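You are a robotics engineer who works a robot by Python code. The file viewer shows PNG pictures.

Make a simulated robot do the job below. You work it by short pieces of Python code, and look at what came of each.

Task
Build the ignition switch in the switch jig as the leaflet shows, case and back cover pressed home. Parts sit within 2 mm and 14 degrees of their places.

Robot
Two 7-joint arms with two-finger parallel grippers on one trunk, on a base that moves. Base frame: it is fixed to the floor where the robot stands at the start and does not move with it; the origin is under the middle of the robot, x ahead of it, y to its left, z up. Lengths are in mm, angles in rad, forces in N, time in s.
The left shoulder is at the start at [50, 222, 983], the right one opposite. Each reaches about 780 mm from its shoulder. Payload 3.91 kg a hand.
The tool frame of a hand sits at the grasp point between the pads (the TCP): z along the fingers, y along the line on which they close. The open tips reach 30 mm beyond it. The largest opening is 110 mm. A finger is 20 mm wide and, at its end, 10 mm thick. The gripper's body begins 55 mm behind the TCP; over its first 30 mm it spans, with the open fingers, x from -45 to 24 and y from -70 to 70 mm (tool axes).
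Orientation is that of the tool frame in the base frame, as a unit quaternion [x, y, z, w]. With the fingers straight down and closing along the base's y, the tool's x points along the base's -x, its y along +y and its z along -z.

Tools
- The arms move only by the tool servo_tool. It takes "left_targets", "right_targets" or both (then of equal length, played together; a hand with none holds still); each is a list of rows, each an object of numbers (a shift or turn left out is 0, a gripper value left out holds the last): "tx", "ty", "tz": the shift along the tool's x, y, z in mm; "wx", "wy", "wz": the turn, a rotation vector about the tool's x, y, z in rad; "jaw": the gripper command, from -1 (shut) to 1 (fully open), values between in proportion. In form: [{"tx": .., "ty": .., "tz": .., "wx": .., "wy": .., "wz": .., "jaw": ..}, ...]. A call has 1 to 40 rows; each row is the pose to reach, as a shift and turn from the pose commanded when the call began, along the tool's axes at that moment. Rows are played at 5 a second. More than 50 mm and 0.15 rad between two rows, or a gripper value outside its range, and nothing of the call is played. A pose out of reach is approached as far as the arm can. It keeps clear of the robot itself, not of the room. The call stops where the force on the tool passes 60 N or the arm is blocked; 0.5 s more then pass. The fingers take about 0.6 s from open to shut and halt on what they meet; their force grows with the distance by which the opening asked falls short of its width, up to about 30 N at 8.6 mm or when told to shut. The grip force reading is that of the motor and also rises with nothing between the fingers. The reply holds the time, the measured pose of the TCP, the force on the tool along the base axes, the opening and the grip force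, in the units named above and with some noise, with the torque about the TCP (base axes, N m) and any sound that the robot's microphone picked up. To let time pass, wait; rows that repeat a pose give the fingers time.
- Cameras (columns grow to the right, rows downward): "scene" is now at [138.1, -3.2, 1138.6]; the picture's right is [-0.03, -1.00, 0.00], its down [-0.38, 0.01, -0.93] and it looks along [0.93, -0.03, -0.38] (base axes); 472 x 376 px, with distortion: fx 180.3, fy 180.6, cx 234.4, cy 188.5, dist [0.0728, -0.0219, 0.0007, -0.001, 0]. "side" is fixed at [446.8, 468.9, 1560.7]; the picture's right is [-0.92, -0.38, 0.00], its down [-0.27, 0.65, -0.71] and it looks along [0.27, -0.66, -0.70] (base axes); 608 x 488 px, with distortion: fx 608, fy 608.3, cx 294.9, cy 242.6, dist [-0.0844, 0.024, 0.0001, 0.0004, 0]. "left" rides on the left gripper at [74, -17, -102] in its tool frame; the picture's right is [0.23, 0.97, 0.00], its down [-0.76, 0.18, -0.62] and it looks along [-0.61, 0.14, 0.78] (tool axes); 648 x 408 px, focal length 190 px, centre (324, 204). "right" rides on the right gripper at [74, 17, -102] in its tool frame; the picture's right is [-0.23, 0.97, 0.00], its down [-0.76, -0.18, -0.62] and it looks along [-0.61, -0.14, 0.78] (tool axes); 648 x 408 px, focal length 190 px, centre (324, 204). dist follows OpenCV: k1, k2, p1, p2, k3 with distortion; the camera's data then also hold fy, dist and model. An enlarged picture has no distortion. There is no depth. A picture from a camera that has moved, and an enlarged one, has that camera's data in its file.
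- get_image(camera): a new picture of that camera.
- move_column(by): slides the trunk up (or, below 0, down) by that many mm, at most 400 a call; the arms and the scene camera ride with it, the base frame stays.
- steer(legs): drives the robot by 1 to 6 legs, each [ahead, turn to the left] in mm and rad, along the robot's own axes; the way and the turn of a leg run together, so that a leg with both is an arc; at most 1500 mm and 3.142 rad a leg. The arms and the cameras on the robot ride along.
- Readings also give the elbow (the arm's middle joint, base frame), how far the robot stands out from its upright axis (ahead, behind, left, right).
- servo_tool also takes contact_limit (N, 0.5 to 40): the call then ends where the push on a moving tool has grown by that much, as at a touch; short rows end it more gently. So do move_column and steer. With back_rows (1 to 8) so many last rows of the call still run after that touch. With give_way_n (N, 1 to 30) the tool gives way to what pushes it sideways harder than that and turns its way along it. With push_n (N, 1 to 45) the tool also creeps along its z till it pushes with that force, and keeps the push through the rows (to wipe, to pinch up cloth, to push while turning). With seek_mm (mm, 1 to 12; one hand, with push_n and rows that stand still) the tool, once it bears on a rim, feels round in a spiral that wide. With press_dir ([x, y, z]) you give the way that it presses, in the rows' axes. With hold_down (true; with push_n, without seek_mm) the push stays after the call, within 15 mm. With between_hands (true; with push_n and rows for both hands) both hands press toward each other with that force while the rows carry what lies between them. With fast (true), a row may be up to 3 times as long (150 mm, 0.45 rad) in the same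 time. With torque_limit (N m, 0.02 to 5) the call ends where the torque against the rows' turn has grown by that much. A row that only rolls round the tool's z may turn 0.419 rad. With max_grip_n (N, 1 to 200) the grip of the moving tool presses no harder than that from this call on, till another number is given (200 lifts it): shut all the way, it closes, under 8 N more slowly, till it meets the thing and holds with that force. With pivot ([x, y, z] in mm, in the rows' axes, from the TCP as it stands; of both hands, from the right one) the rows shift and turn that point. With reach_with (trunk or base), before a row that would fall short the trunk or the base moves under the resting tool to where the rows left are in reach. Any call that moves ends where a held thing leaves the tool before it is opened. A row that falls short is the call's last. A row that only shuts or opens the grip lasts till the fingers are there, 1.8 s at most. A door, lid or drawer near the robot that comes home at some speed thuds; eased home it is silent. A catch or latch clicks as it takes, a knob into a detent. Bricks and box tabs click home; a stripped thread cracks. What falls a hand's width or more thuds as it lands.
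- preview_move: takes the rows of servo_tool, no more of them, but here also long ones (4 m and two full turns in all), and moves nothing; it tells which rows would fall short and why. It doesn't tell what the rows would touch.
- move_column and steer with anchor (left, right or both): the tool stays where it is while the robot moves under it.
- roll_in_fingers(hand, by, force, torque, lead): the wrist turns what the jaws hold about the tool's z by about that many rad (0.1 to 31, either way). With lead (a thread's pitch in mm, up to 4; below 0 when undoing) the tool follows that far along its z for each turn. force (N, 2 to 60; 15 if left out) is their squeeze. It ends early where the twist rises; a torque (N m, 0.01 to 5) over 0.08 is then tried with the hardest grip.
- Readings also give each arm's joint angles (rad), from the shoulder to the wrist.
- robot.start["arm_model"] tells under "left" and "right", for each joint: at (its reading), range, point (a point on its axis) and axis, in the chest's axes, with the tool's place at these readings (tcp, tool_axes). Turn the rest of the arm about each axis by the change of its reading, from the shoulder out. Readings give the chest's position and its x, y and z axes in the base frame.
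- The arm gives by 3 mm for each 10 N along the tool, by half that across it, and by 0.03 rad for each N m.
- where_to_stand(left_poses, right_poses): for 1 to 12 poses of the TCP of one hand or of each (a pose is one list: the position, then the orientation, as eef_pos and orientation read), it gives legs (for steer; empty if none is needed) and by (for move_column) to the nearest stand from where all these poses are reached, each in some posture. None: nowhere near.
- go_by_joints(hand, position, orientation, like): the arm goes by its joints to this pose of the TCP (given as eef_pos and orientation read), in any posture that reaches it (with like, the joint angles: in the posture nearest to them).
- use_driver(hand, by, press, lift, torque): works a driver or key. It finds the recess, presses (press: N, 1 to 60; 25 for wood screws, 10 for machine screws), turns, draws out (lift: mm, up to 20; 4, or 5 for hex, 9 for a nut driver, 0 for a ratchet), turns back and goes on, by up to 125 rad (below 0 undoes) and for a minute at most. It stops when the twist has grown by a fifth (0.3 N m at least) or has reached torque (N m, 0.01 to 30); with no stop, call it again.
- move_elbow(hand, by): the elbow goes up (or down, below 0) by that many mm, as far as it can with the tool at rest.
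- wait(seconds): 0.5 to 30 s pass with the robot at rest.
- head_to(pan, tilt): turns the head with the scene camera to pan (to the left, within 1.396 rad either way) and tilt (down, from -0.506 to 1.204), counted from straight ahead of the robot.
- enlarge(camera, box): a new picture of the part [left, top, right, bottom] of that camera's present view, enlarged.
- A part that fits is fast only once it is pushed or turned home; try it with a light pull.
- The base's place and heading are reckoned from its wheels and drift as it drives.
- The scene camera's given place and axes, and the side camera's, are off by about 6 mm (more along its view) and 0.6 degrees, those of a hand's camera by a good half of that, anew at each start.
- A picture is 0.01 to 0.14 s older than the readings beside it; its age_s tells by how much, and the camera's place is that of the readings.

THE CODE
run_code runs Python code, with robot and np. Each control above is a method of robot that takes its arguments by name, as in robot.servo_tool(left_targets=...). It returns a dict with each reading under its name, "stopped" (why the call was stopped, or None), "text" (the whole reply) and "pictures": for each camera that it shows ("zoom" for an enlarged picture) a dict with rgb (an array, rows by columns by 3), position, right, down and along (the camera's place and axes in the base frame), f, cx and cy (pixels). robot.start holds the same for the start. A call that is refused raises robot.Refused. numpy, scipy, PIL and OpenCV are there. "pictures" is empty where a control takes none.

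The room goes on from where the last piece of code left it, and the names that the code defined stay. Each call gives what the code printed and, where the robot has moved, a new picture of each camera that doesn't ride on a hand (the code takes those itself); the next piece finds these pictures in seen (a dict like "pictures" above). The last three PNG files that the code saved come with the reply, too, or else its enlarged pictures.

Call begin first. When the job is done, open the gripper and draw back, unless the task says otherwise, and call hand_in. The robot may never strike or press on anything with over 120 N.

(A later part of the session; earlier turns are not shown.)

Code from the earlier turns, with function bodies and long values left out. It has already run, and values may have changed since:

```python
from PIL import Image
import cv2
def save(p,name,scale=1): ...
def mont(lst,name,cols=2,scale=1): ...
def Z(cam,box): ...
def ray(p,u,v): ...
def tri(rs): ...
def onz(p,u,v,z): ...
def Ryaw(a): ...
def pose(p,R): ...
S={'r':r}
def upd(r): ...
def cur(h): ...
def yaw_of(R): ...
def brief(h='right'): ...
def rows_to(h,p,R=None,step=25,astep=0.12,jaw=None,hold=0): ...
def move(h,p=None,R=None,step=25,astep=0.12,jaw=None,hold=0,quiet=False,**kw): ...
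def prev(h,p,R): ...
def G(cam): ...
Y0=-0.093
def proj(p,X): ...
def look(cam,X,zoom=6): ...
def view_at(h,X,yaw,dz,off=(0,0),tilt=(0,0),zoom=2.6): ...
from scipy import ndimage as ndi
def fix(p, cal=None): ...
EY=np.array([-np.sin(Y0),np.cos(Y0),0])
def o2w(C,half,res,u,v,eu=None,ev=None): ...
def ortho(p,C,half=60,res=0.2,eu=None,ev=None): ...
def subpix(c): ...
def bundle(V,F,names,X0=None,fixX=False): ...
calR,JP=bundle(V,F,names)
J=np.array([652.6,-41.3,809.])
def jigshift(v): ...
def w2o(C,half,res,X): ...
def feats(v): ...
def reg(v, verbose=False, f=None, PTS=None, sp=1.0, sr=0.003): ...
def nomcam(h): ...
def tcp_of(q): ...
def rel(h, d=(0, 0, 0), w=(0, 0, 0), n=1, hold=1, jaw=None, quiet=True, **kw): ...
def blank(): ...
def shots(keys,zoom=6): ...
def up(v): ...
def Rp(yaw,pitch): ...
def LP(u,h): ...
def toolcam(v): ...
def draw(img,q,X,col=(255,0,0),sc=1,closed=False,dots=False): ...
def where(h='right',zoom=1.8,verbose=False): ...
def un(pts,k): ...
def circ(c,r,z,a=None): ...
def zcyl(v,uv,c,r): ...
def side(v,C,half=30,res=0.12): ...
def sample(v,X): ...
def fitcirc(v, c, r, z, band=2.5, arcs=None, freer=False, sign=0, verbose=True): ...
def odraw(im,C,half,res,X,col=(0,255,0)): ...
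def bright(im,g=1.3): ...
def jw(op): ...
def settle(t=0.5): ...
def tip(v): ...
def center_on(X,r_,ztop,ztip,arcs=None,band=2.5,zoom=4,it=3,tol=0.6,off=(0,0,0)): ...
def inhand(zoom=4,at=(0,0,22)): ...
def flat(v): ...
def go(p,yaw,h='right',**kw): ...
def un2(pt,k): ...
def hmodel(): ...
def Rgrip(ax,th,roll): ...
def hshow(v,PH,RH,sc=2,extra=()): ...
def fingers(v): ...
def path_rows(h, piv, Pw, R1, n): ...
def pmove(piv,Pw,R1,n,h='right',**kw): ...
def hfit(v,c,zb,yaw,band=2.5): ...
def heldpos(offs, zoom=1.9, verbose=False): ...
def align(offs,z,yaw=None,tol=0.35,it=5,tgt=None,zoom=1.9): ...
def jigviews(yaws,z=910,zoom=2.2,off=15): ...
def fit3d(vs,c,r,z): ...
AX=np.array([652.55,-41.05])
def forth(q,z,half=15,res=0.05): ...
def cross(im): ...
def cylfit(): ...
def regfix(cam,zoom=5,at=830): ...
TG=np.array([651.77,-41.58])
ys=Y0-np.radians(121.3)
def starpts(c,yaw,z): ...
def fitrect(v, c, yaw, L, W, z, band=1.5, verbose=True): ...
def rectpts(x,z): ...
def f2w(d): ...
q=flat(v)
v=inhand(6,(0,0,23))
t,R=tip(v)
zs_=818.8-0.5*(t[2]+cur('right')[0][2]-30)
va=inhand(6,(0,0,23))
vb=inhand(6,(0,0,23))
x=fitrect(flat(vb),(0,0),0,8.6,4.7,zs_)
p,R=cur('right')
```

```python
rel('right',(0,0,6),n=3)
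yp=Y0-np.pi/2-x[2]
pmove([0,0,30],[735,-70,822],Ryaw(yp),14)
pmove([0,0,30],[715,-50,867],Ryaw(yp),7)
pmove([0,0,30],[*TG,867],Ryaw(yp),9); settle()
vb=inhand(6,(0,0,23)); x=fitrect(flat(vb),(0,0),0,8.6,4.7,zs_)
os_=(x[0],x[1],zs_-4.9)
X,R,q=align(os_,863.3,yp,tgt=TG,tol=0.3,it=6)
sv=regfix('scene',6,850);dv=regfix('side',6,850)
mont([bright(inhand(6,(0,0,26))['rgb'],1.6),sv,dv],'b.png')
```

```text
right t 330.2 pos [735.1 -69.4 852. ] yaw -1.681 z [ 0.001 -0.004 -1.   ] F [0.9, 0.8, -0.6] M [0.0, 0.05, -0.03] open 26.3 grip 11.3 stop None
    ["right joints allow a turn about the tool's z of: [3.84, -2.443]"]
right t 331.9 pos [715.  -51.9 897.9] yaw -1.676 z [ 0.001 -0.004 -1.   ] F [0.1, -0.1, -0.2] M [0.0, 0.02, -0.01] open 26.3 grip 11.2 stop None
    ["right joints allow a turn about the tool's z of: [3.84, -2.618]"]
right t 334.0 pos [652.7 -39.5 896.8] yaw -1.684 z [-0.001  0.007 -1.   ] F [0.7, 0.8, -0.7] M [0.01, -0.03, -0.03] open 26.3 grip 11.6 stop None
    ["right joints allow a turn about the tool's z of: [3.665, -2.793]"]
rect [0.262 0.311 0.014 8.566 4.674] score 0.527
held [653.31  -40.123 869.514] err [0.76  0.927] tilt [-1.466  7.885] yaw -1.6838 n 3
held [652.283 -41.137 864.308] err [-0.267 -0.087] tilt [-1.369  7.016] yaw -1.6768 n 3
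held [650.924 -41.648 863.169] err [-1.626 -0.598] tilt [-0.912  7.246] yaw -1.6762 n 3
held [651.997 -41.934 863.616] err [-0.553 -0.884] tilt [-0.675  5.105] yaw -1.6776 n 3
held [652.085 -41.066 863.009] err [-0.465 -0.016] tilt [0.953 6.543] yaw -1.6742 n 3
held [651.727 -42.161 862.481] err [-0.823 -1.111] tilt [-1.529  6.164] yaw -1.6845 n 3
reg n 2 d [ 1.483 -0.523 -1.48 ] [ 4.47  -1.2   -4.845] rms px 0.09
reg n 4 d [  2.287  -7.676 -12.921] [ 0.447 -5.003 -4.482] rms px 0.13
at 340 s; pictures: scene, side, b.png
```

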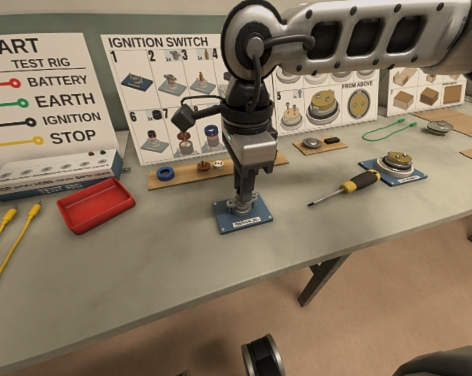

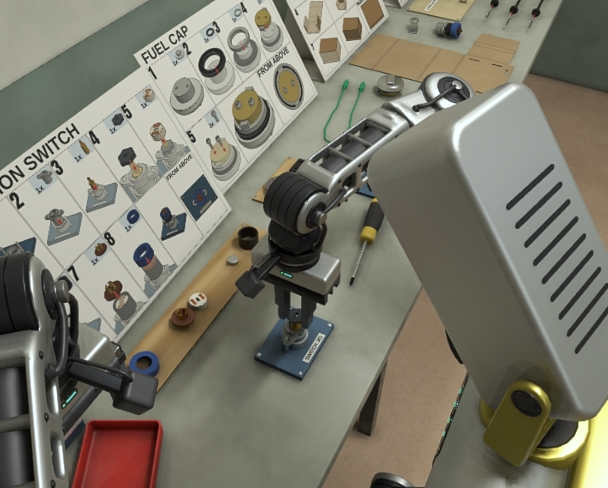

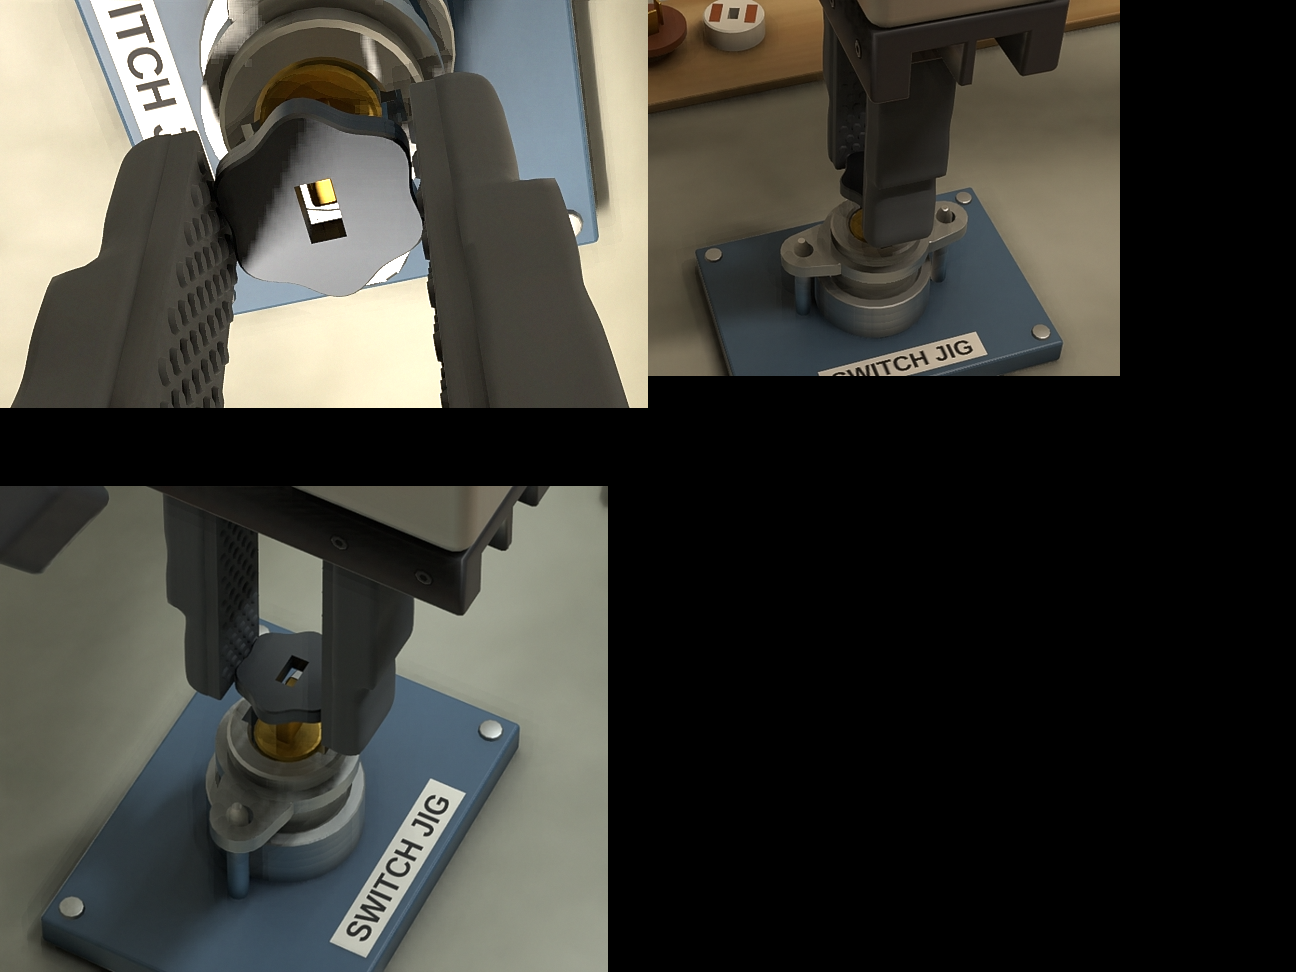

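```python
HB=np.array([652.27,-41.53,844.7])
def zoomreg(q,X,zoom=6):
    v=look('right',X,zoom)
    for k_ in('position','right','down','along'): v[k_]=q[k_]
    v['fixed']=True; return v
def held2(offs,arc=0.75,zoom=5,show=False,Hc=None,r_=14.1):
    Hc=HB if Hc is None else Hc
    q=reg(look('right',J,1.9)); p,R=tcp_of(q); X=p+R@(np.array(offs,float)*[-1,1,-1]+[0,0,30])
    v=zoomreg(q,[*AX,Hc[2]+10],zoom); a0=np.arctan2(*(q['position'][:2]-AX)[::-1])
    C=fitcirc(v,Hc,r_,Hc[2],band=1.2,arcs=[(a0-arc-0.25,a0+arc-0.25)],verbose=False); d=C-Hc
    print('held',X,'rim shift',d[:2],'-> held',X-d,'tilt',R[:2,2]*1000,'yaw %.4f'%yaw_of(R)); return X-d,R,v,C
X,R,v,C=held2(os_)
im=cv2.resize(bright(v['rgb']),None,fx=2,fy=2,interpolation=cv2.INTER_CUBIC)
draw(im,v,circ(C,14.1,844.7),(0,255,0),2); draw(im,v,rectpts([*TG,Y0+np.pi/2,7.5,3.7],861.4)+(C-HB),(255,0,0),2)
draw(im,toolcam(v),(rectpts([x[0],x[1],x[2],8.6,4.7],os_[2])*[-1,1,-1]+[0,0,30]),(0,255,255),2)
Image.fromarray(im).save('a.png')
```

```text
held [651.696 -42.214 862.534] rim shift [0.499 1.014] -> held [651.197 -43.229 862.534] tilt [-1.426  6.183] yaw -1.6851
at 340 s; pictures: a.png
```

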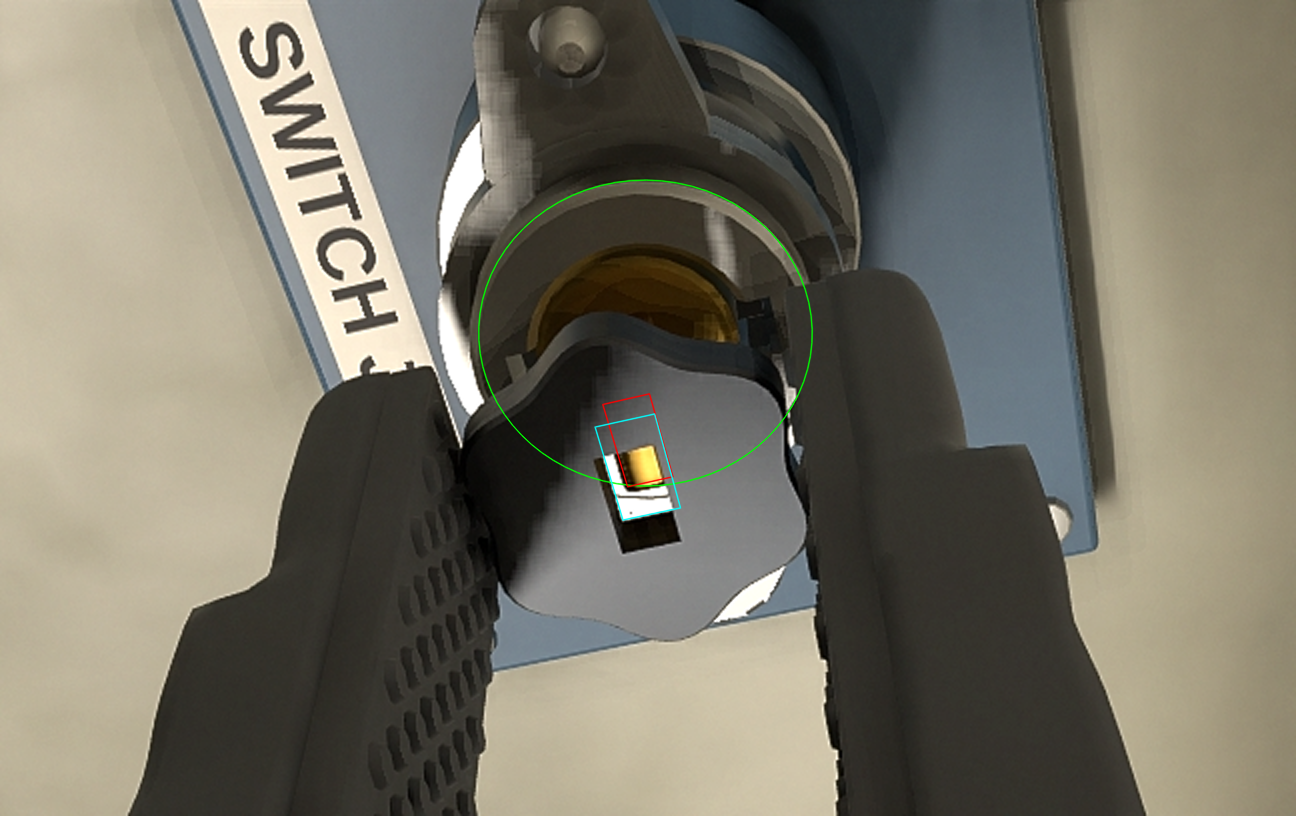

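```python
rel('right',EY*0.9); settle()
X,R,q=heldpos(os_); v0=inhand(6,(0,0,26))
r=rel('right',(0,0,-6),n=10,hold=0,contact_limit=2.5,quiet=False); settle(); brief()
X,R,q=heldpos(os_); v1=inhand(6,(0,0,26))
mont([cv2.resize(bright(x_['rgb'][60:340,160:480]),None,fx=2,fy=2,interpolation=cv2.INTER_CUBIC) for x_ in(v0,v1)],'a.png')
```

```text
held [651.414 -40.841 862.809] err [-1.136  0.209] tilt [-1.45   7.067] yaw -1.6848 n 3
right t 342.8 pos [649.6 -40.6 885.9] yaw -1.684 z [ 0.     0.006 -1.   ] F [0.2, -0.1, -0.5] M [-0.03, 0.01, 0.01] open 26.3 grip 11.7 stop None
    ["right joints allow a turn about the tool's z of: [3.665, -2.793]"]
right t 343.3 pos [649.6 -40.6 885.9] yaw -1.684 z [ 0.     0.006 -1.   ] F [-0.2, 0.5, -0.4] M [-0.02, -0.03, -0.01] open 26.3 grip 10.8 stop None
held [651.718 -40.712 857.648] err [-0.832  0.338] tilt [-1.037  5.406] yaw -1.6847 n 3
at 343 s; pictures: scene, side, a.png
```

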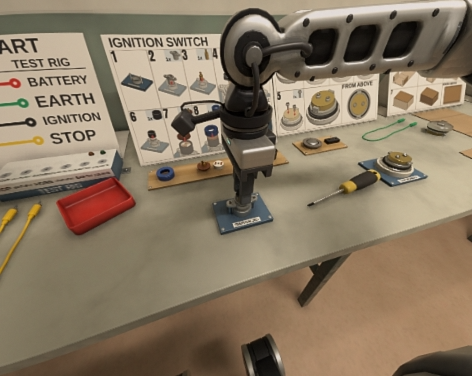

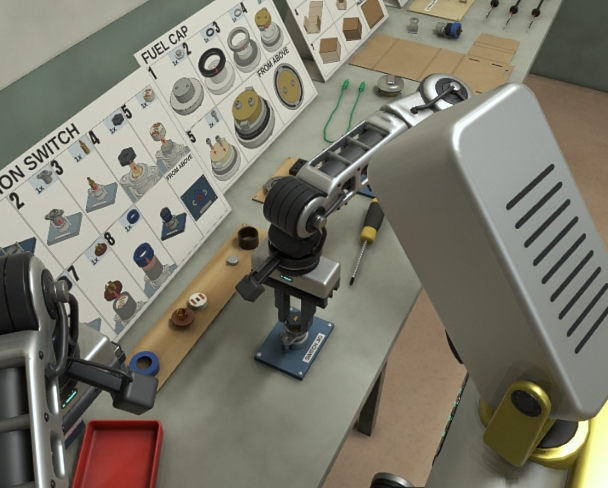

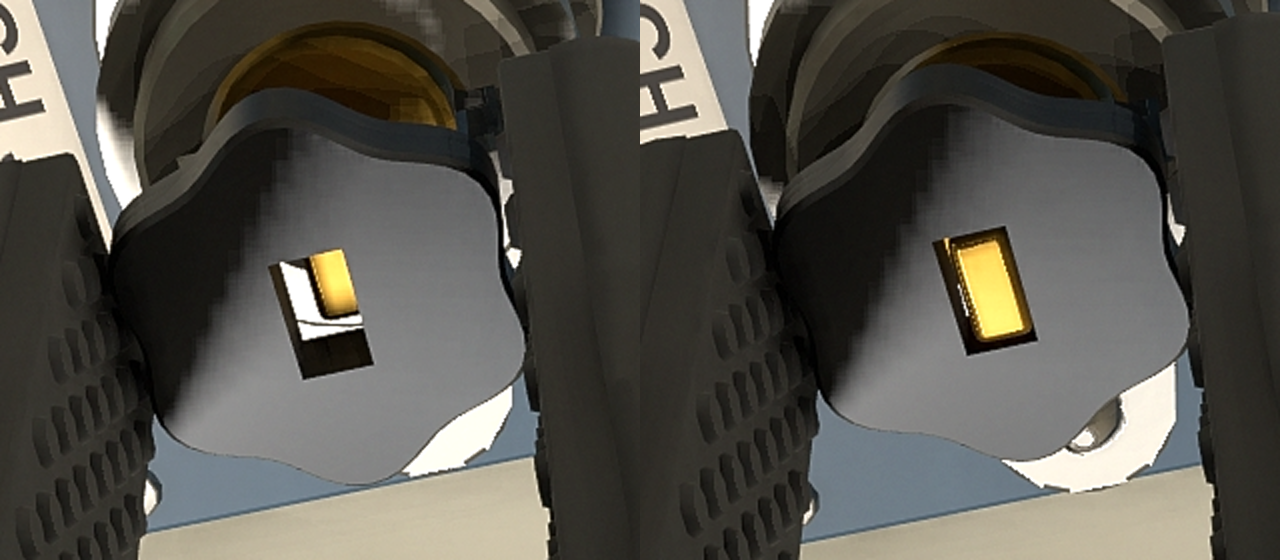

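```python
r=rel('right',(0.4,-0.4,-14),n=14,hold=0,contact_limit=3,quiet=False); settle(); brief()
X,R,q=heldpos(os_); v1=inhand(6,(0,0,26))
if X[2]<850:
    rel('right',(0,0,0.5)); rel('right',jaw=jw(31),hold=3); rel('right',jaw=jw(45),hold=2); v2=inhand(6,(0,0,26))
    rel('right',(0,0,40),n=5)
    JV=jigviews([-3.2,-1.66,Y0],z=915)
    mont([bright(v1['rgb']),bright(v2['rgb'])],'b.png')
    mont([cross(bright(ortho(v,[*AX,z],16,0.066))) for z in(850.2,861.4) for v in JV],'a.png',cols=3)
else: save(v1,'a.png')
```

```text
right t 345.9 pos [651.3 -41.1 875.2] yaw -1.684 z [ 0.     0.006 -1.   ] F [-0.2, 0.7, 0.5] M [-0.02, -0.07, 0.01] open 26.3 grip 11.2 stop stopped in row 10 (right hand): the force on the tool changed by as much as was asked; the commanded pose now lies on the row's line, as far along as the tool got
    ["right joints allow a turn about the tool's z of: [3.665, -2.793]", "stopped in row 10 (right hand): the force on the tool changed by as much as was asked; the commanded pose now lies on the row's line, as far along as the tool got"]
right t 346.4 pos [651.3 -41.1 875.2] yaw -1.684 z [ 0.     0.006 -1.   ] F [-0.1, -0.1, 0.4] M [-0.02, 0.0, 0.01] open 26.3 grip 11.2 stop None
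held [651.965 -40.979 848.764] err [-0.585  0.071] tilt [-1.773  8.845] yaw -1.6857 n 3
reg n 6 d [ 0.536  0.348 -0.278] [-0.017 -0.473  1.362] rms px 0.23
reg n 6 d [-0.944 -0.533 -0.165] [ 0.577  1.25  -0.776] rms px 0.23
reg n 6 d [-0.779  0.285 -0.015] [ 0.892  1.256 -0.919] rms px 0.09
at 362 s; pictures: scene, side, b.png, a.png
```

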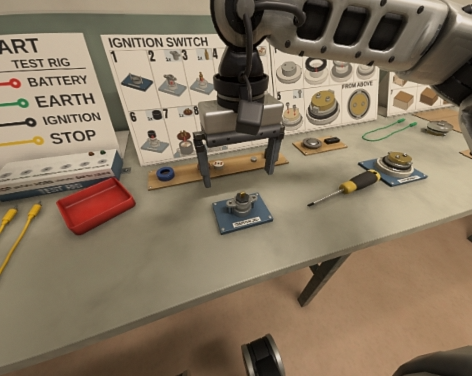

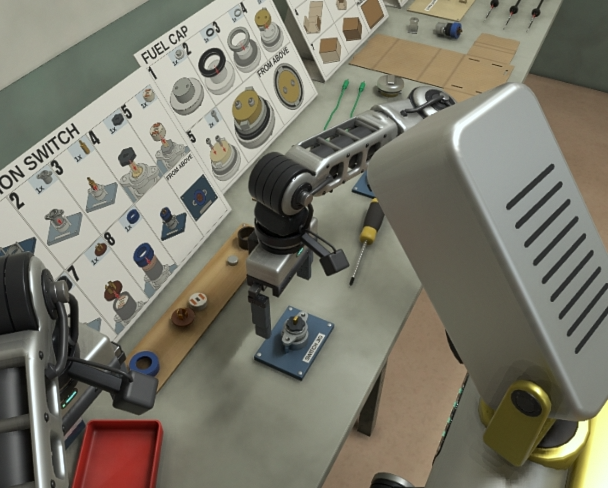

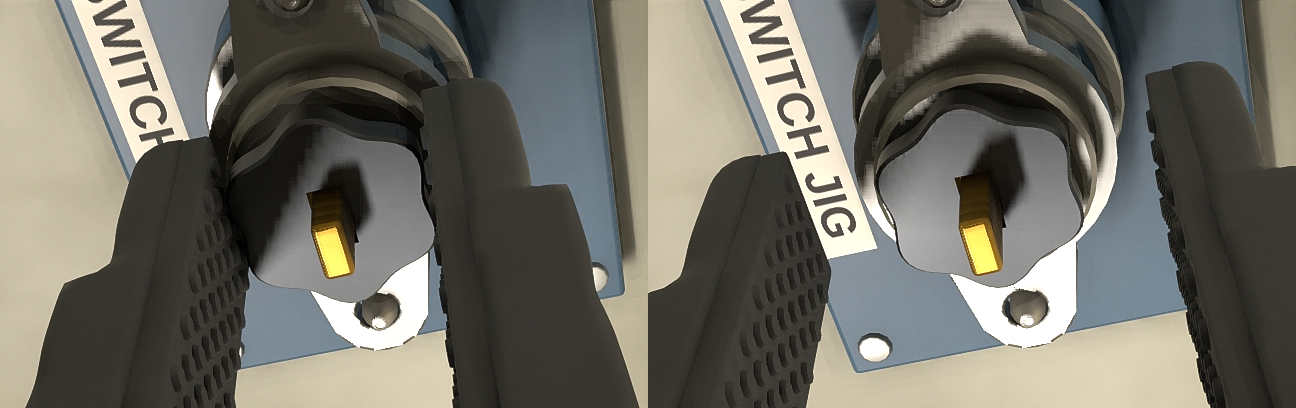

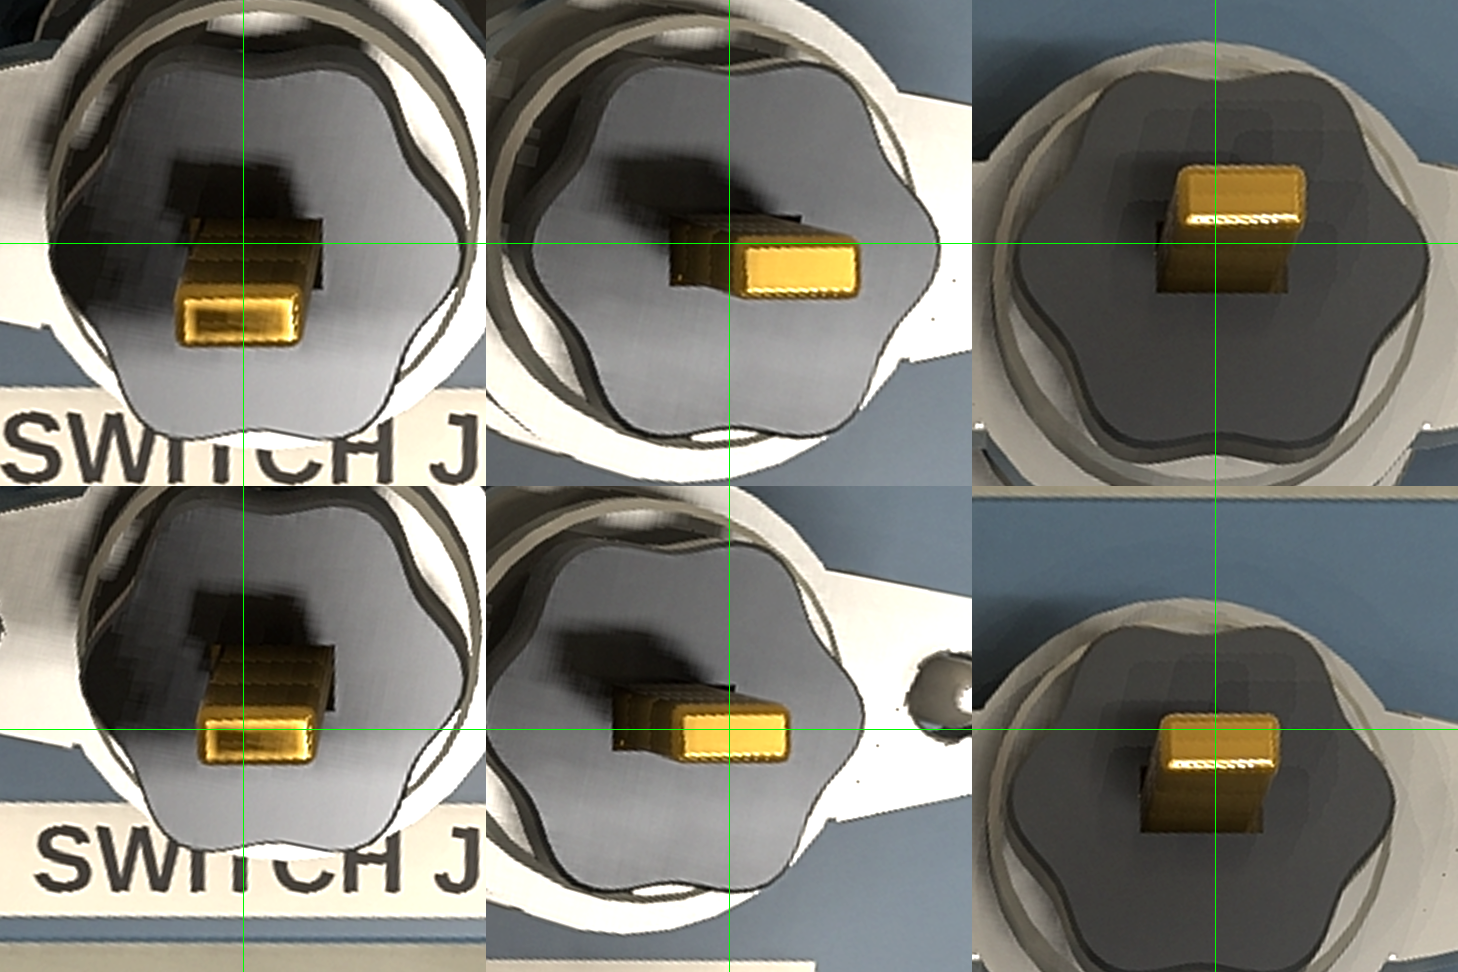

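```python
TG=np.array([652.03,-41.44])
yw=-1.996
move('right',[750,-45,915],Ryaw(-1.2),quiet=True,jaw=jw(38))
go(np.array([823.5,-49.5,872]),yw)
v=inhand(5,(0,0,53)); t,R=tip(v); q=flat(v); print(t)
x=fitrect(q,(0,0),np.pi/2,8.6,4.7,817.7-t[2],band=3); C=fitcirc(q,x,13,817.7-t[2],freer=True,band=1)
Image.fromarray(cross(bright(forth(q,817.7-t[2],25,0.06),1.0))).save('a.png')
```

```text
right t 366.9 pos [823.9 -49.4 871.6] yaw -1.991 z [-0.001 -0.003 -1.   ] F [-0.4, -0.4, 0.2] M [0.03, 0.01, 0.0] open 37.9 grip 0.2 stop None
[823.775 -49.113 841.949]
rect [ 0.802 -0.348  1.542  8.611  4.637] score 0.455
circle [  1.045  -0.392 -24.249] r 13.19 n 120 / 120 med 0.069
at 367 s; pictures: scene, side, a.png
```

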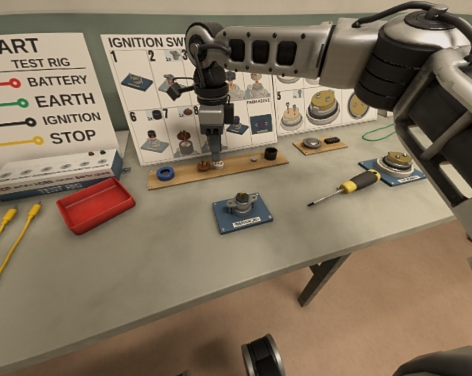

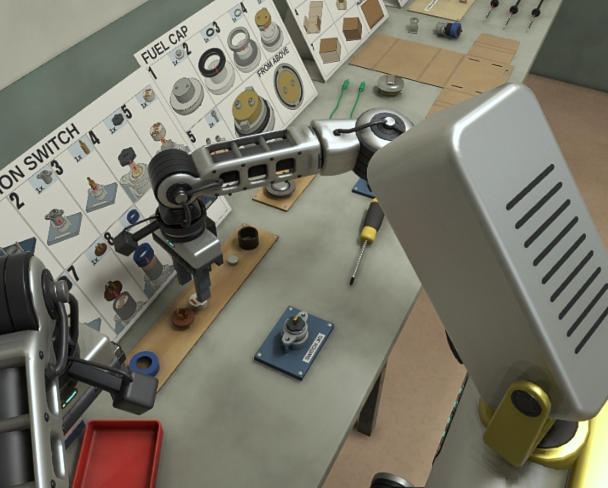

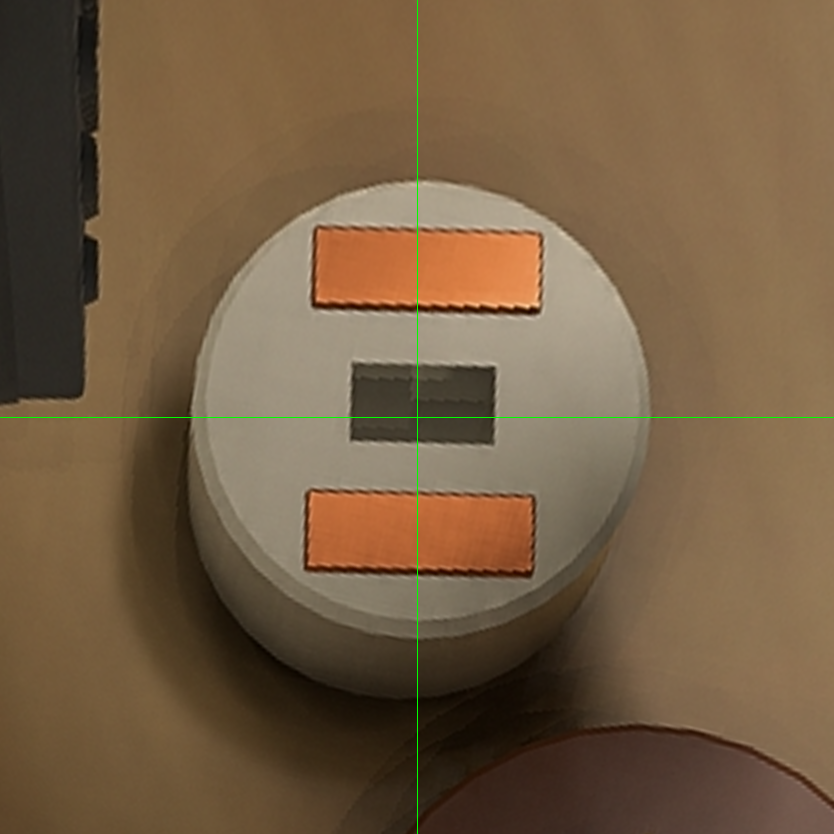

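```python
rel('right',f2w([x[0],x[1],0])*[1,1,0]+[0,0,811-t[2]],w=(0,0,x[2]-np.pi/2),n=10,contact_limit=4); settle()
v=inhand(6,(0,0,23)); t,R=tip(v); q=flat(v); print(t,cur('right')[0])
x=fitrect(q,(0,0),np.pi/2,8.6,4.7,817.7-t[2],band=2)
r=rel('right',f2w([x[0],x[1],0])*[1,1,0]+[0,0,-8],n=12,hold=0,contact_limit=2.5,quiet=False); settle()
v=inhand(6,(0,0,23)); t,R=tip(v); q=flat(v); print(t,cur('right')[0])
x=fitrect(q,(0,0),np.pi/2,8.6,4.7,11.5,band=2)
Cb=fitcirc(q,x,13.7,0.5,freer=True,band=1,arcs=[(np.pi-1.1,np.pi+0.8)])
rel('right',(0,0,1.0)); settle()
v=inhand(6,(0,0,23)); t,R=tip(v); q=flat(v); print(t,cur('right')[0])
x=fitrect(q,(0,0),np.pi/2,8.6,4.7,10.6,band=2)
rel('right',jaw=jw(32),hold=1)
for f_ in (5,12):
    rel('right',jaw=-1,hold=3,max_grip_n=f_); settle(); print(f_,S['r']['right_opening'],S['r']['right_gripper_force'],S['r']['right_wrist_force'])
zw=10.6
va=inhand(6,(0,0,23)); x=fitrect(flat(va),(0,0),np.pi/2,8.6,4.7,zw)
rel('right',(0,0,3),n=3); settle(2); brief()
vb=inhand(6,(0,0,23)); x=fitrect(flat(vb),(0,0),np.pi/2,8.6,4.7,zw)
p,R=cur('right')
mont([bright(va['rgb']),bright(vb['rgb']),look('scene',p-[0,0,30]),look('side',p-[0,0,30])],'a.png')
```

```text
[823.786 -50.221 810.997] [822.2 -48.1 841.4]
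rect [-0.26   0.707  1.571  8.574  4.64 ] score 0.430
right t 372.8 pos [823.8 -49.3 835.8] yaw -2.024 z [-0.002 -0.001 -1.   ] F [0.0, 0.3, 0.6] M [-0.01, 0.01, -0.01] open 37.6 grip 0.0 stop stopped in row 12 (right hand): the force on the tool changed by as much as was asked; the commanded pose now lies on the row's line, as far along as the tool got
    ["right joints allow a turn about the tool's z of: [3.665, -2.618]", "stopped in row 12 (right hand): the force on the tool changed by as much as was asked; the commanded pose now lies on the row's line, as far along as the tool got"]
[824.199 -49.491 804.77 ] [823.8 -49.3 835.8]
rect [-0.2   -0.22   1.571  8.64   4.68 ] score 0.428
circle [-0.2  -0.22  0.5 ] r 13.70 n 48 / 48 med 0.000
[823.454 -49.215 806.871] [821.3 -49.8 836.9]
rect [-0.24  -0.22   1.571  8.64   4.68 ] score 0.428
5 27.4 3.7 [0.3, 1.1, 0.7]
12 27.3 10.5 [-0.1, -0.2, 0.2]
rect [-0.196  0.31   1.579  8.636  4.685] score 0.398
right t 381.8 pos [823.8 -49.4 839.4] yaw -2.024 z [-0.002 -0.001 -1.   ] F [0.1, -0.6, -0.1] M [0.06, -0.01, -0.01] open 27.3 grip 11.0 stop None
rect [-0.196  0.312  1.578  8.635  4.687] score 0.400
at 382 s; pictures: scene, side, a.png
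```

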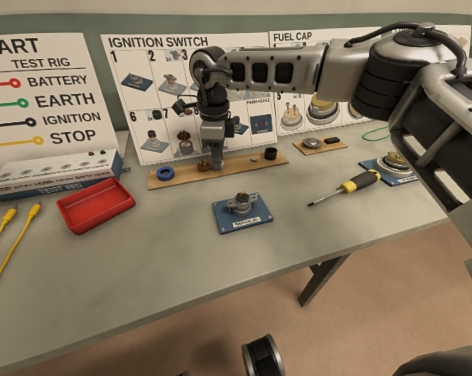

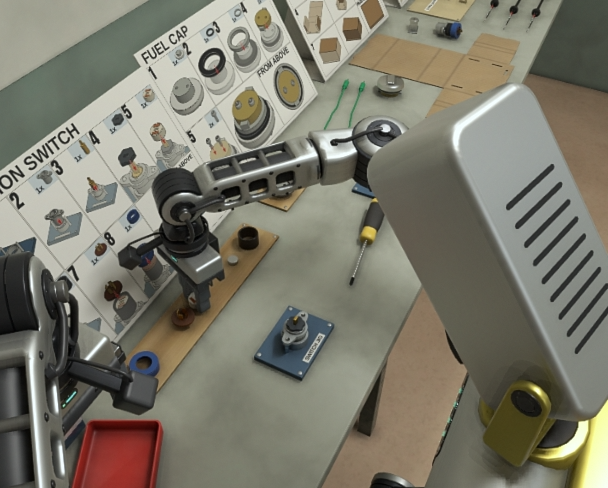

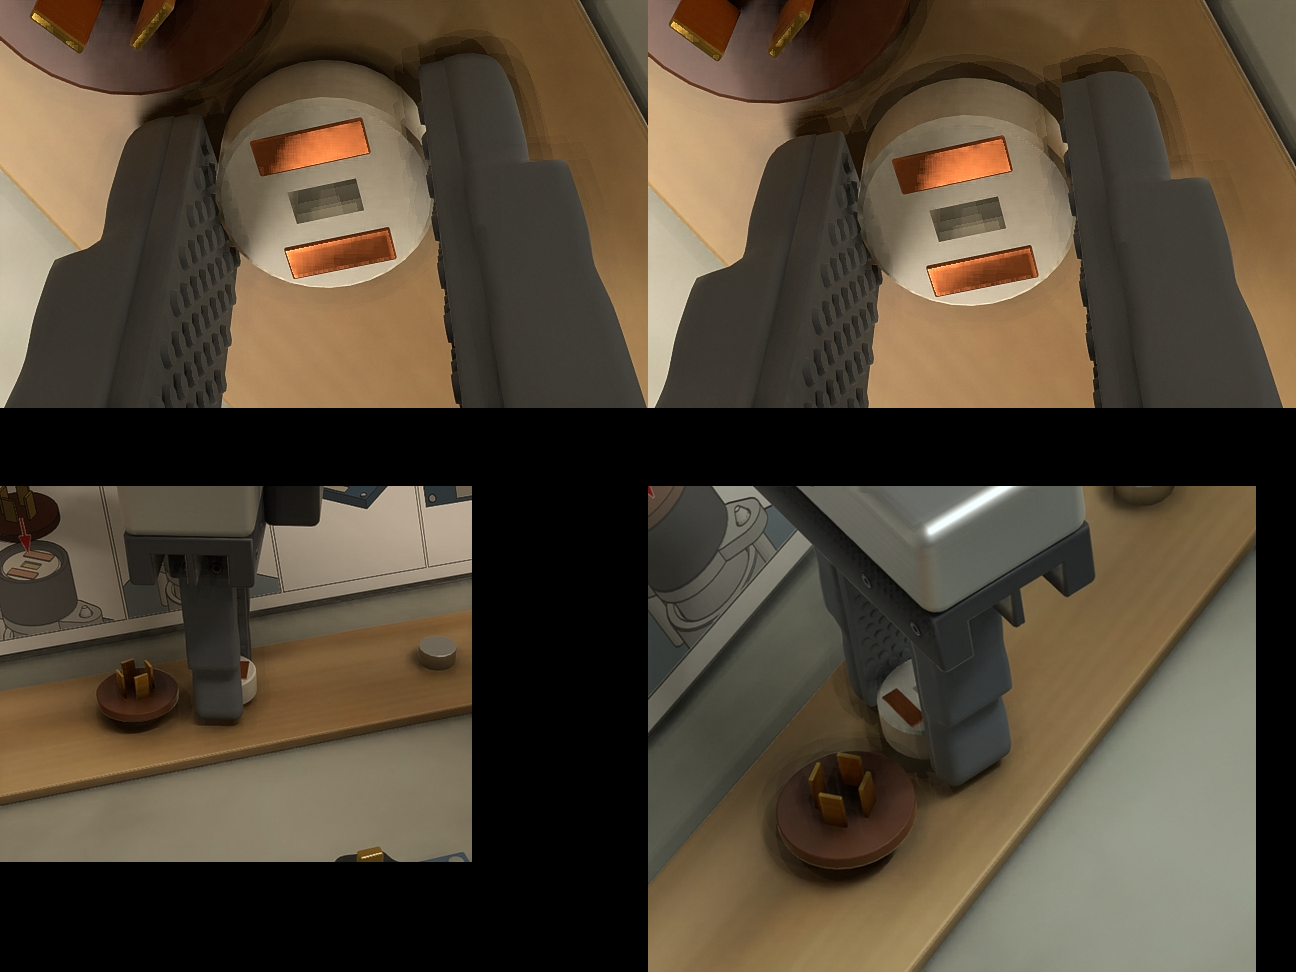

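```python
yp=Y0+np.pi/2-x[2]
pmove([0,0,30],[745,-52,818],Ryaw(yw),9)
pmove([0,0,30],[740,-50,822],Ryaw(yp),22)
pmove([0,0,30],[715,-47,870],Ryaw(yp),7)
pmove([0,0,30],[*TG,870],Ryaw(yp),9); settle()
vb=inhand(6,(0,0,23)); x=fitrect(flat(vb),(0,0),np.pi/2,8.6,4.7,zw)
ow=(x[0],x[1],zw-11.6)
X,R,q=align(ow,863.5,yp,tgt=TG,tol=0.3,it=7)
sv=regfix('scene',6,845)
v=zoomreg(q,[*AX,850],4.5)
im=cv2.resize(bright(v['rgb']),None,fx=2,fy=2,interpolation=cv2.INTER_CUBIC)
draw(im,v,circ(HB,14.1,844.7),(0,255,0),2); draw(im,v,rectpts([*TG,Y0+np.pi/2,7.5,3.7],861.4),(255,0,0),2); draw(im,v,starpts(TG,Y0+np.pi/2,850.2),(255,0,0),2)
for n in('pL','pR'): draw(im,v,JP[n],(255,0,0),2,dots=True)
Image.fromarray(im).save('a.png'); save(sv,'b.png',2)
```

```text
right t 384.3 pos [745.  -52.1 848.2] yaw -1.991 z [ 0.004 -0.002 -1.   ] F [-0.7, -0.1, 0.5] M [-0.01, 0.01, 0.02] open 27.3 grip 10.6 stop None
    ["right joints allow a turn about the tool's z of: [3.491, -2.793]"]
right t 389.1 pos [739.8 -51.1 852.6] yaw -0.102 z [ 0.     0.006 -1.   ] F [0.3, -0.1, -0.4] M [-0.04, 0.01, 0.01] open 27.3 grip 10.7 stop None
    ["right joints allow a turn about the tool's z of: [5.411, -0.873]"]
right t 390.8 pos [714.8 -45.8 899.8] yaw -0.104 z [-0.    -0.004 -1.   ] F [0.7, -0.4, -0.3] M [-0.02, -0.01, -0.03] open 27.3 grip 10.6 stop None
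    ["right joints allow a turn about the tool's z of: [5.411, -1.047]"]
right t 393.2 pos [651.7 -42.4 898.8] yaw -0.096 z [-0.    -0.004 -1.   ] F [0.8, 0.2, 0.3] M [0.01, 0.03, 0.02] open 27.3 grip 10.9 stop None
    ["right joints allow a turn about the tool's z of: [5.236, -1.222]"]
rect [-0.194  0.305  1.581  8.622  4.663] score 0.467
held [653.014 -41.14  868.379] err [ 0.464 -0.09 ] tilt [-2.123 -2.831] yaw -0.0942 n 4
held [652.072 -40.813 863.282] err [-0.478  0.237] tilt [-1.14  -2.599] yaw -0.1030 n 4
held [651.704 -41.868 863.135] err [-0.846 -0.818] tilt [-1.041 -1.455] yaw -0.1031 n 4
held [651.711 -41.782 863.096] err [-0.839 -0.732] tilt [-1.    -1.579] yaw -0.1029 n 4
held [651.936 -40.788 863.256] err [-0.614  0.262] tilt [ 0.77  -2.495] yaw -0.1030 n 4
held [652.165 -41.633 863.77 ] err [-0.385 -0.583] tilt [ 0.234 -2.031] yaw -0.1027 n 4
reg n 2 d [ 1.675 -0.568 -1.436] [ 5.599 -1.544 -6.632] rms px 0.11
at 399 s; pictures: scene, side, a.png, b.png
```

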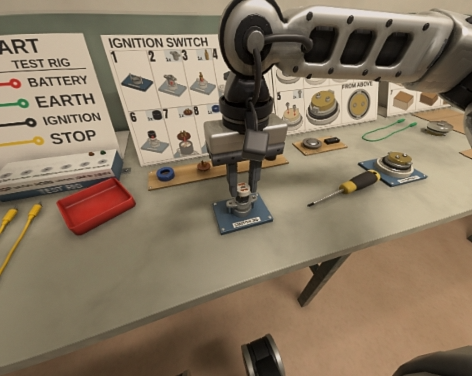

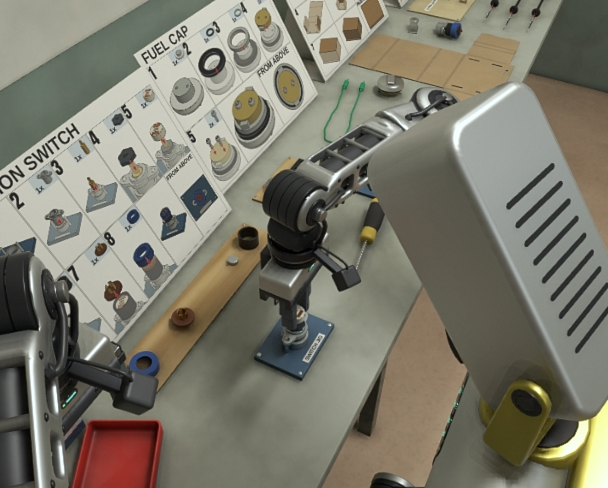

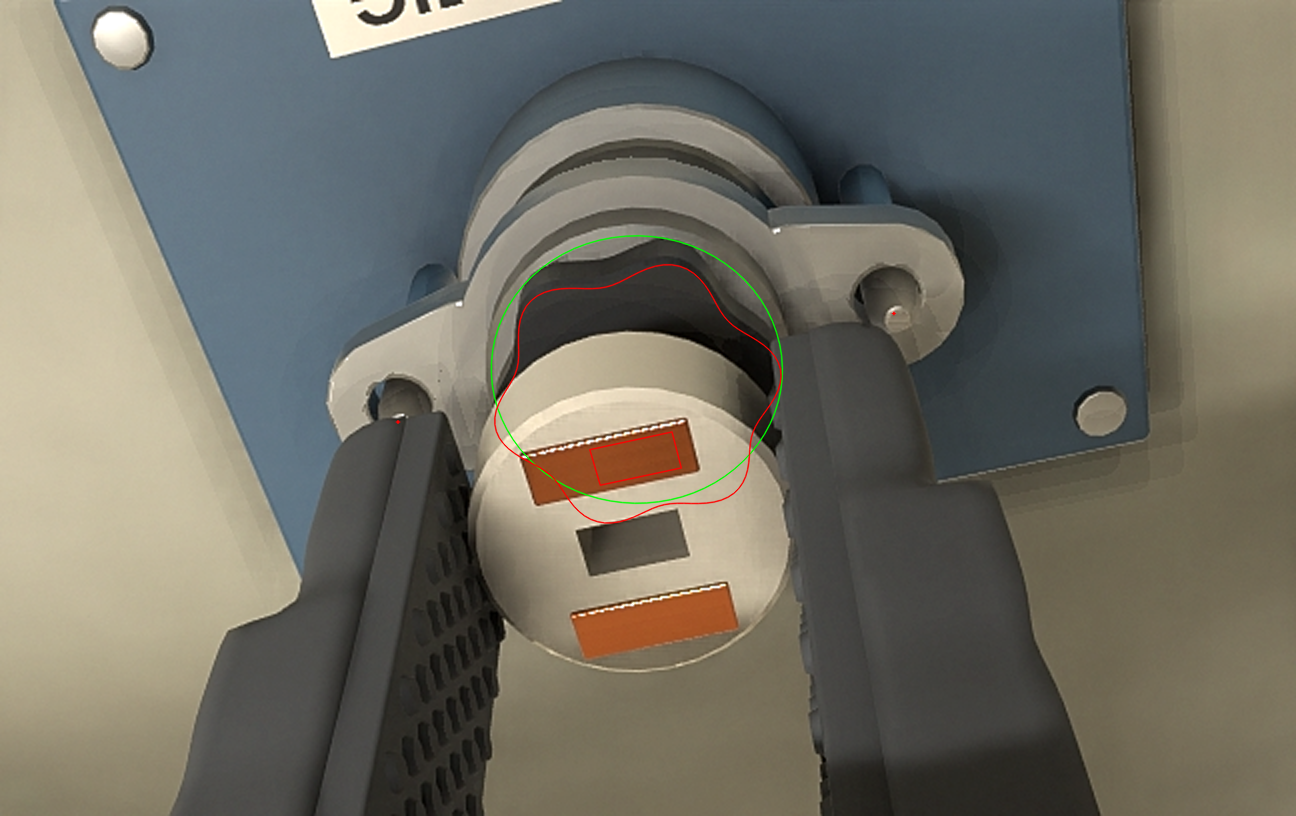

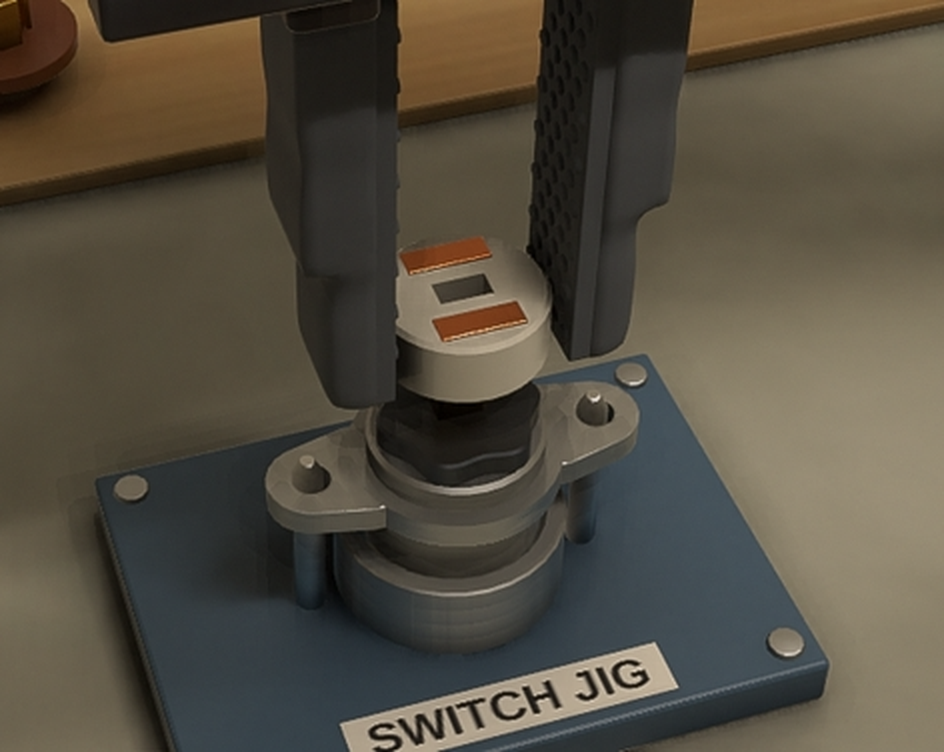

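```python
r=rel('right',(0,0,-7),n=12,hold=0,contact_limit=2.5,quiet=False); settle(); brief()
X,R,q=heldpos(ow); v1=inhand(5,(0,0,26))
if not r['stopped']:
    r=rel('right',(0,0,-10),n=12,hold=0,contact_limit=3,quiet=False); settle(); brief()
    X,R,q=heldpos(ow)
v2=inhand(5,(0,0,26)); x2=fitrect(flat(v2),(0,0),np.pi/2,8.6,4.7,zw)
mont([v1,v2,look('scene',[*AX,845])],'a.png')
```

```text
right t 401.9 pos [651.8 -42.4 888. ] yaw -0.104 z [-0.    -0.004 -1.   ] F [0.3, -0.1, 0.8] M [0.0, 0.01, 0.03] open 27.3 grip 11.2 stop None
    ["right joints allow a turn about the tool's z of: [5.236, -1.222]"]
right t 402.4 pos [651.6 -42.3 888.2] yaw -0.104 z [-0.    -0.002 -1.   ] F [0.5, 0.1, 0.2] M [-0.01, -0.02, -0.02] open 27.3 grip 10.5 stop None
held [652.367 -41.668 856.802] err [-0.183 -0.618] tilt [ 0.097 -1.82 ] yaw -0.1032 n 4
right t 405.0 pos [651.1 -42.2 881.8] yaw -0.104 z [-0.    -0.004 -1.   ] F [-0.6, 0.2, -0.2] M [-0.03, 0.0, -0.01] open 27.3 grip 10.6 stop stopped in row 11 (right hand): the force on the tool changed by as much as was asked; the commanded pose now lies on the row's line, as far along as the tool got
    ["right joints allow a turn about the tool's z of: [5.236, -1.222]", "stopped in row 11 (right hand): the force on the tool changed by as much as was asked; the commanded pose now lies on the row's line, as far along as the tool got"]
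right t 405.5 pos [651.1 -42.2 881.8] yaw -0.104 z [-0.    -0.004 -1.   ] F [0.8, -0.4, 0.5] M [0.01, -0.01, -0.04] open 27.3 grip 11.0 stop None
held [652.233 -41.551 850.678] err [-0.317 -0.501] tilt [-2.13  -2.606] yaw -0.1027 n 4
rect [-0.248  0.292  1.585  8.586  4.72 ] score 0.450
at 406 s; pictures: scene, side, a.png
```

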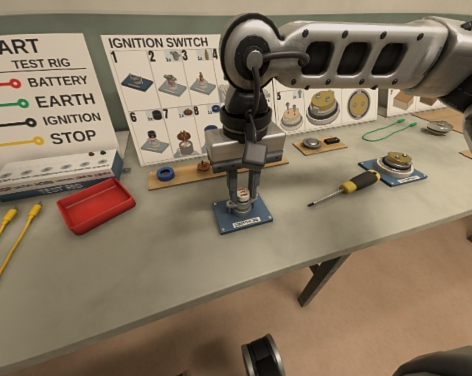

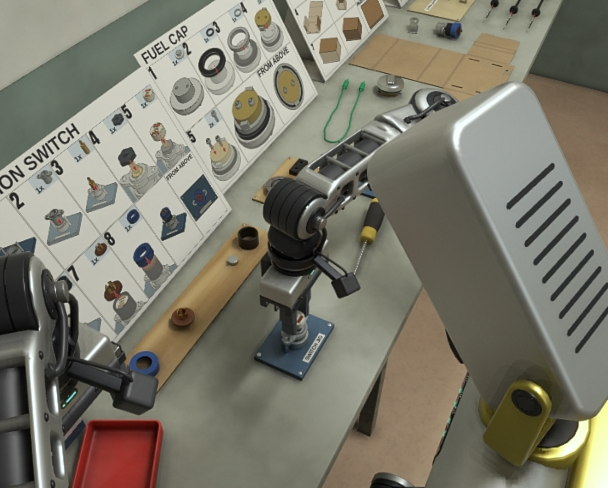

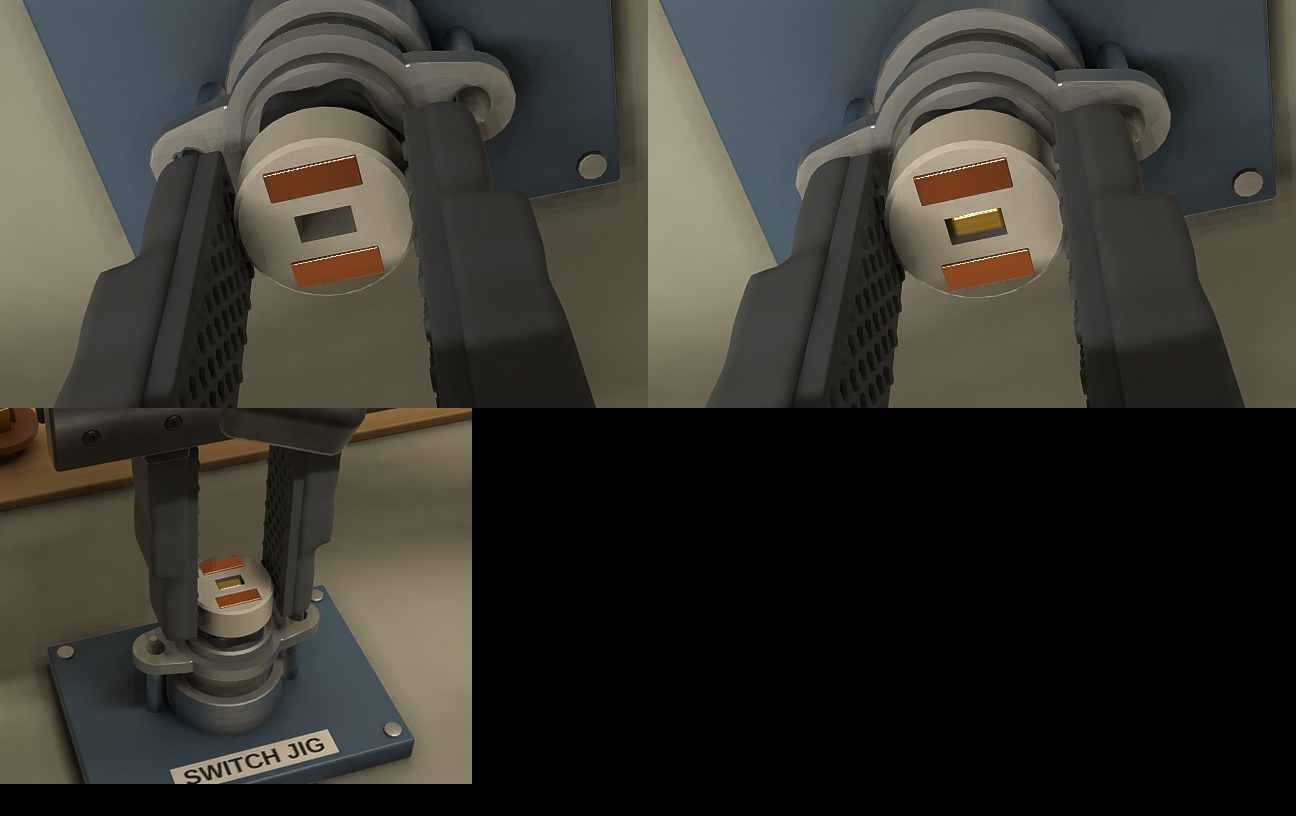

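```python
rel('right',jaw=jw(32),hold=3); rel('right',jaw=jw(48),hold=2)
rel('right',(0,0,35),n=5)
JV=jigviews([-3.2,-1.66,Y0],z=918)
rs=[]
for v in JV:
    xx=fitrect(v,TG,Y0+np.pi/2,8.6,4.7,862); o=v['position']; C=np.r_[xx[:2],862]; rs.append((o,(C-o)/np.linalg.norm(C-o)))
Ws,e=tri(rs); print(Ws,e)
mont([cross(ortho(v,[*AX,Ws[2]],20,0.085)) for v in JV],'a.png',cols=3)
move('right',[760,-160,915],Ryaw(Y0),quiet=True,jaw=jw(50))
go(np.array([807.5,-203.8,880]),Y0)
v=look('right',[807,-203.8,825],5); C=fitcirc(v,[807,-203.8],17.5,829.7,freer=True,band=3); print(tip(v)[0])
Image.fromarray(cross(bright(ortho(v,C,25,0.06),2.0))).save('b.png')
```

```text
reg n 5 d [-0.146  1.515  0.6  ] [1.685 0.939 1.172] rms px 0.21
reg n 6 d [-0.509 -1.293 -0.184] [-0.628  0.848 -0.557] rms px 0.11
reg n 6 d [ 0.032 -0.42  -0.043] [-0.313  0.21  -0.243] rms px 0.13
rect [652.579 -42.166   1.473   8.584   4.605] score 0.639
rect [652.827 -41.897   1.47    8.552   4.623] score 0.611
rect [652.223 -41.666   1.482   8.567   4.731] score 0.528
[652.519 -41.995 861.372] [0.19, 0.25, 0.23]
right t 427.4 pos [ 807.7 -203.   878.7] yaw -0.090 z [ 0.004  0.004 -1.   ] F [-0.6, -0.2, -0.2] M [-0.03, 0.0, 0.01] open 50.5 grip 0.0 stop None
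circle [ 805.946 -205.028  829.7  ] r 17.63 n 120 / 120 med 0.040
[ 808.608 -203.021  850.14 ]
at 427 s; pictures: scene, side, a.png, b.png
```

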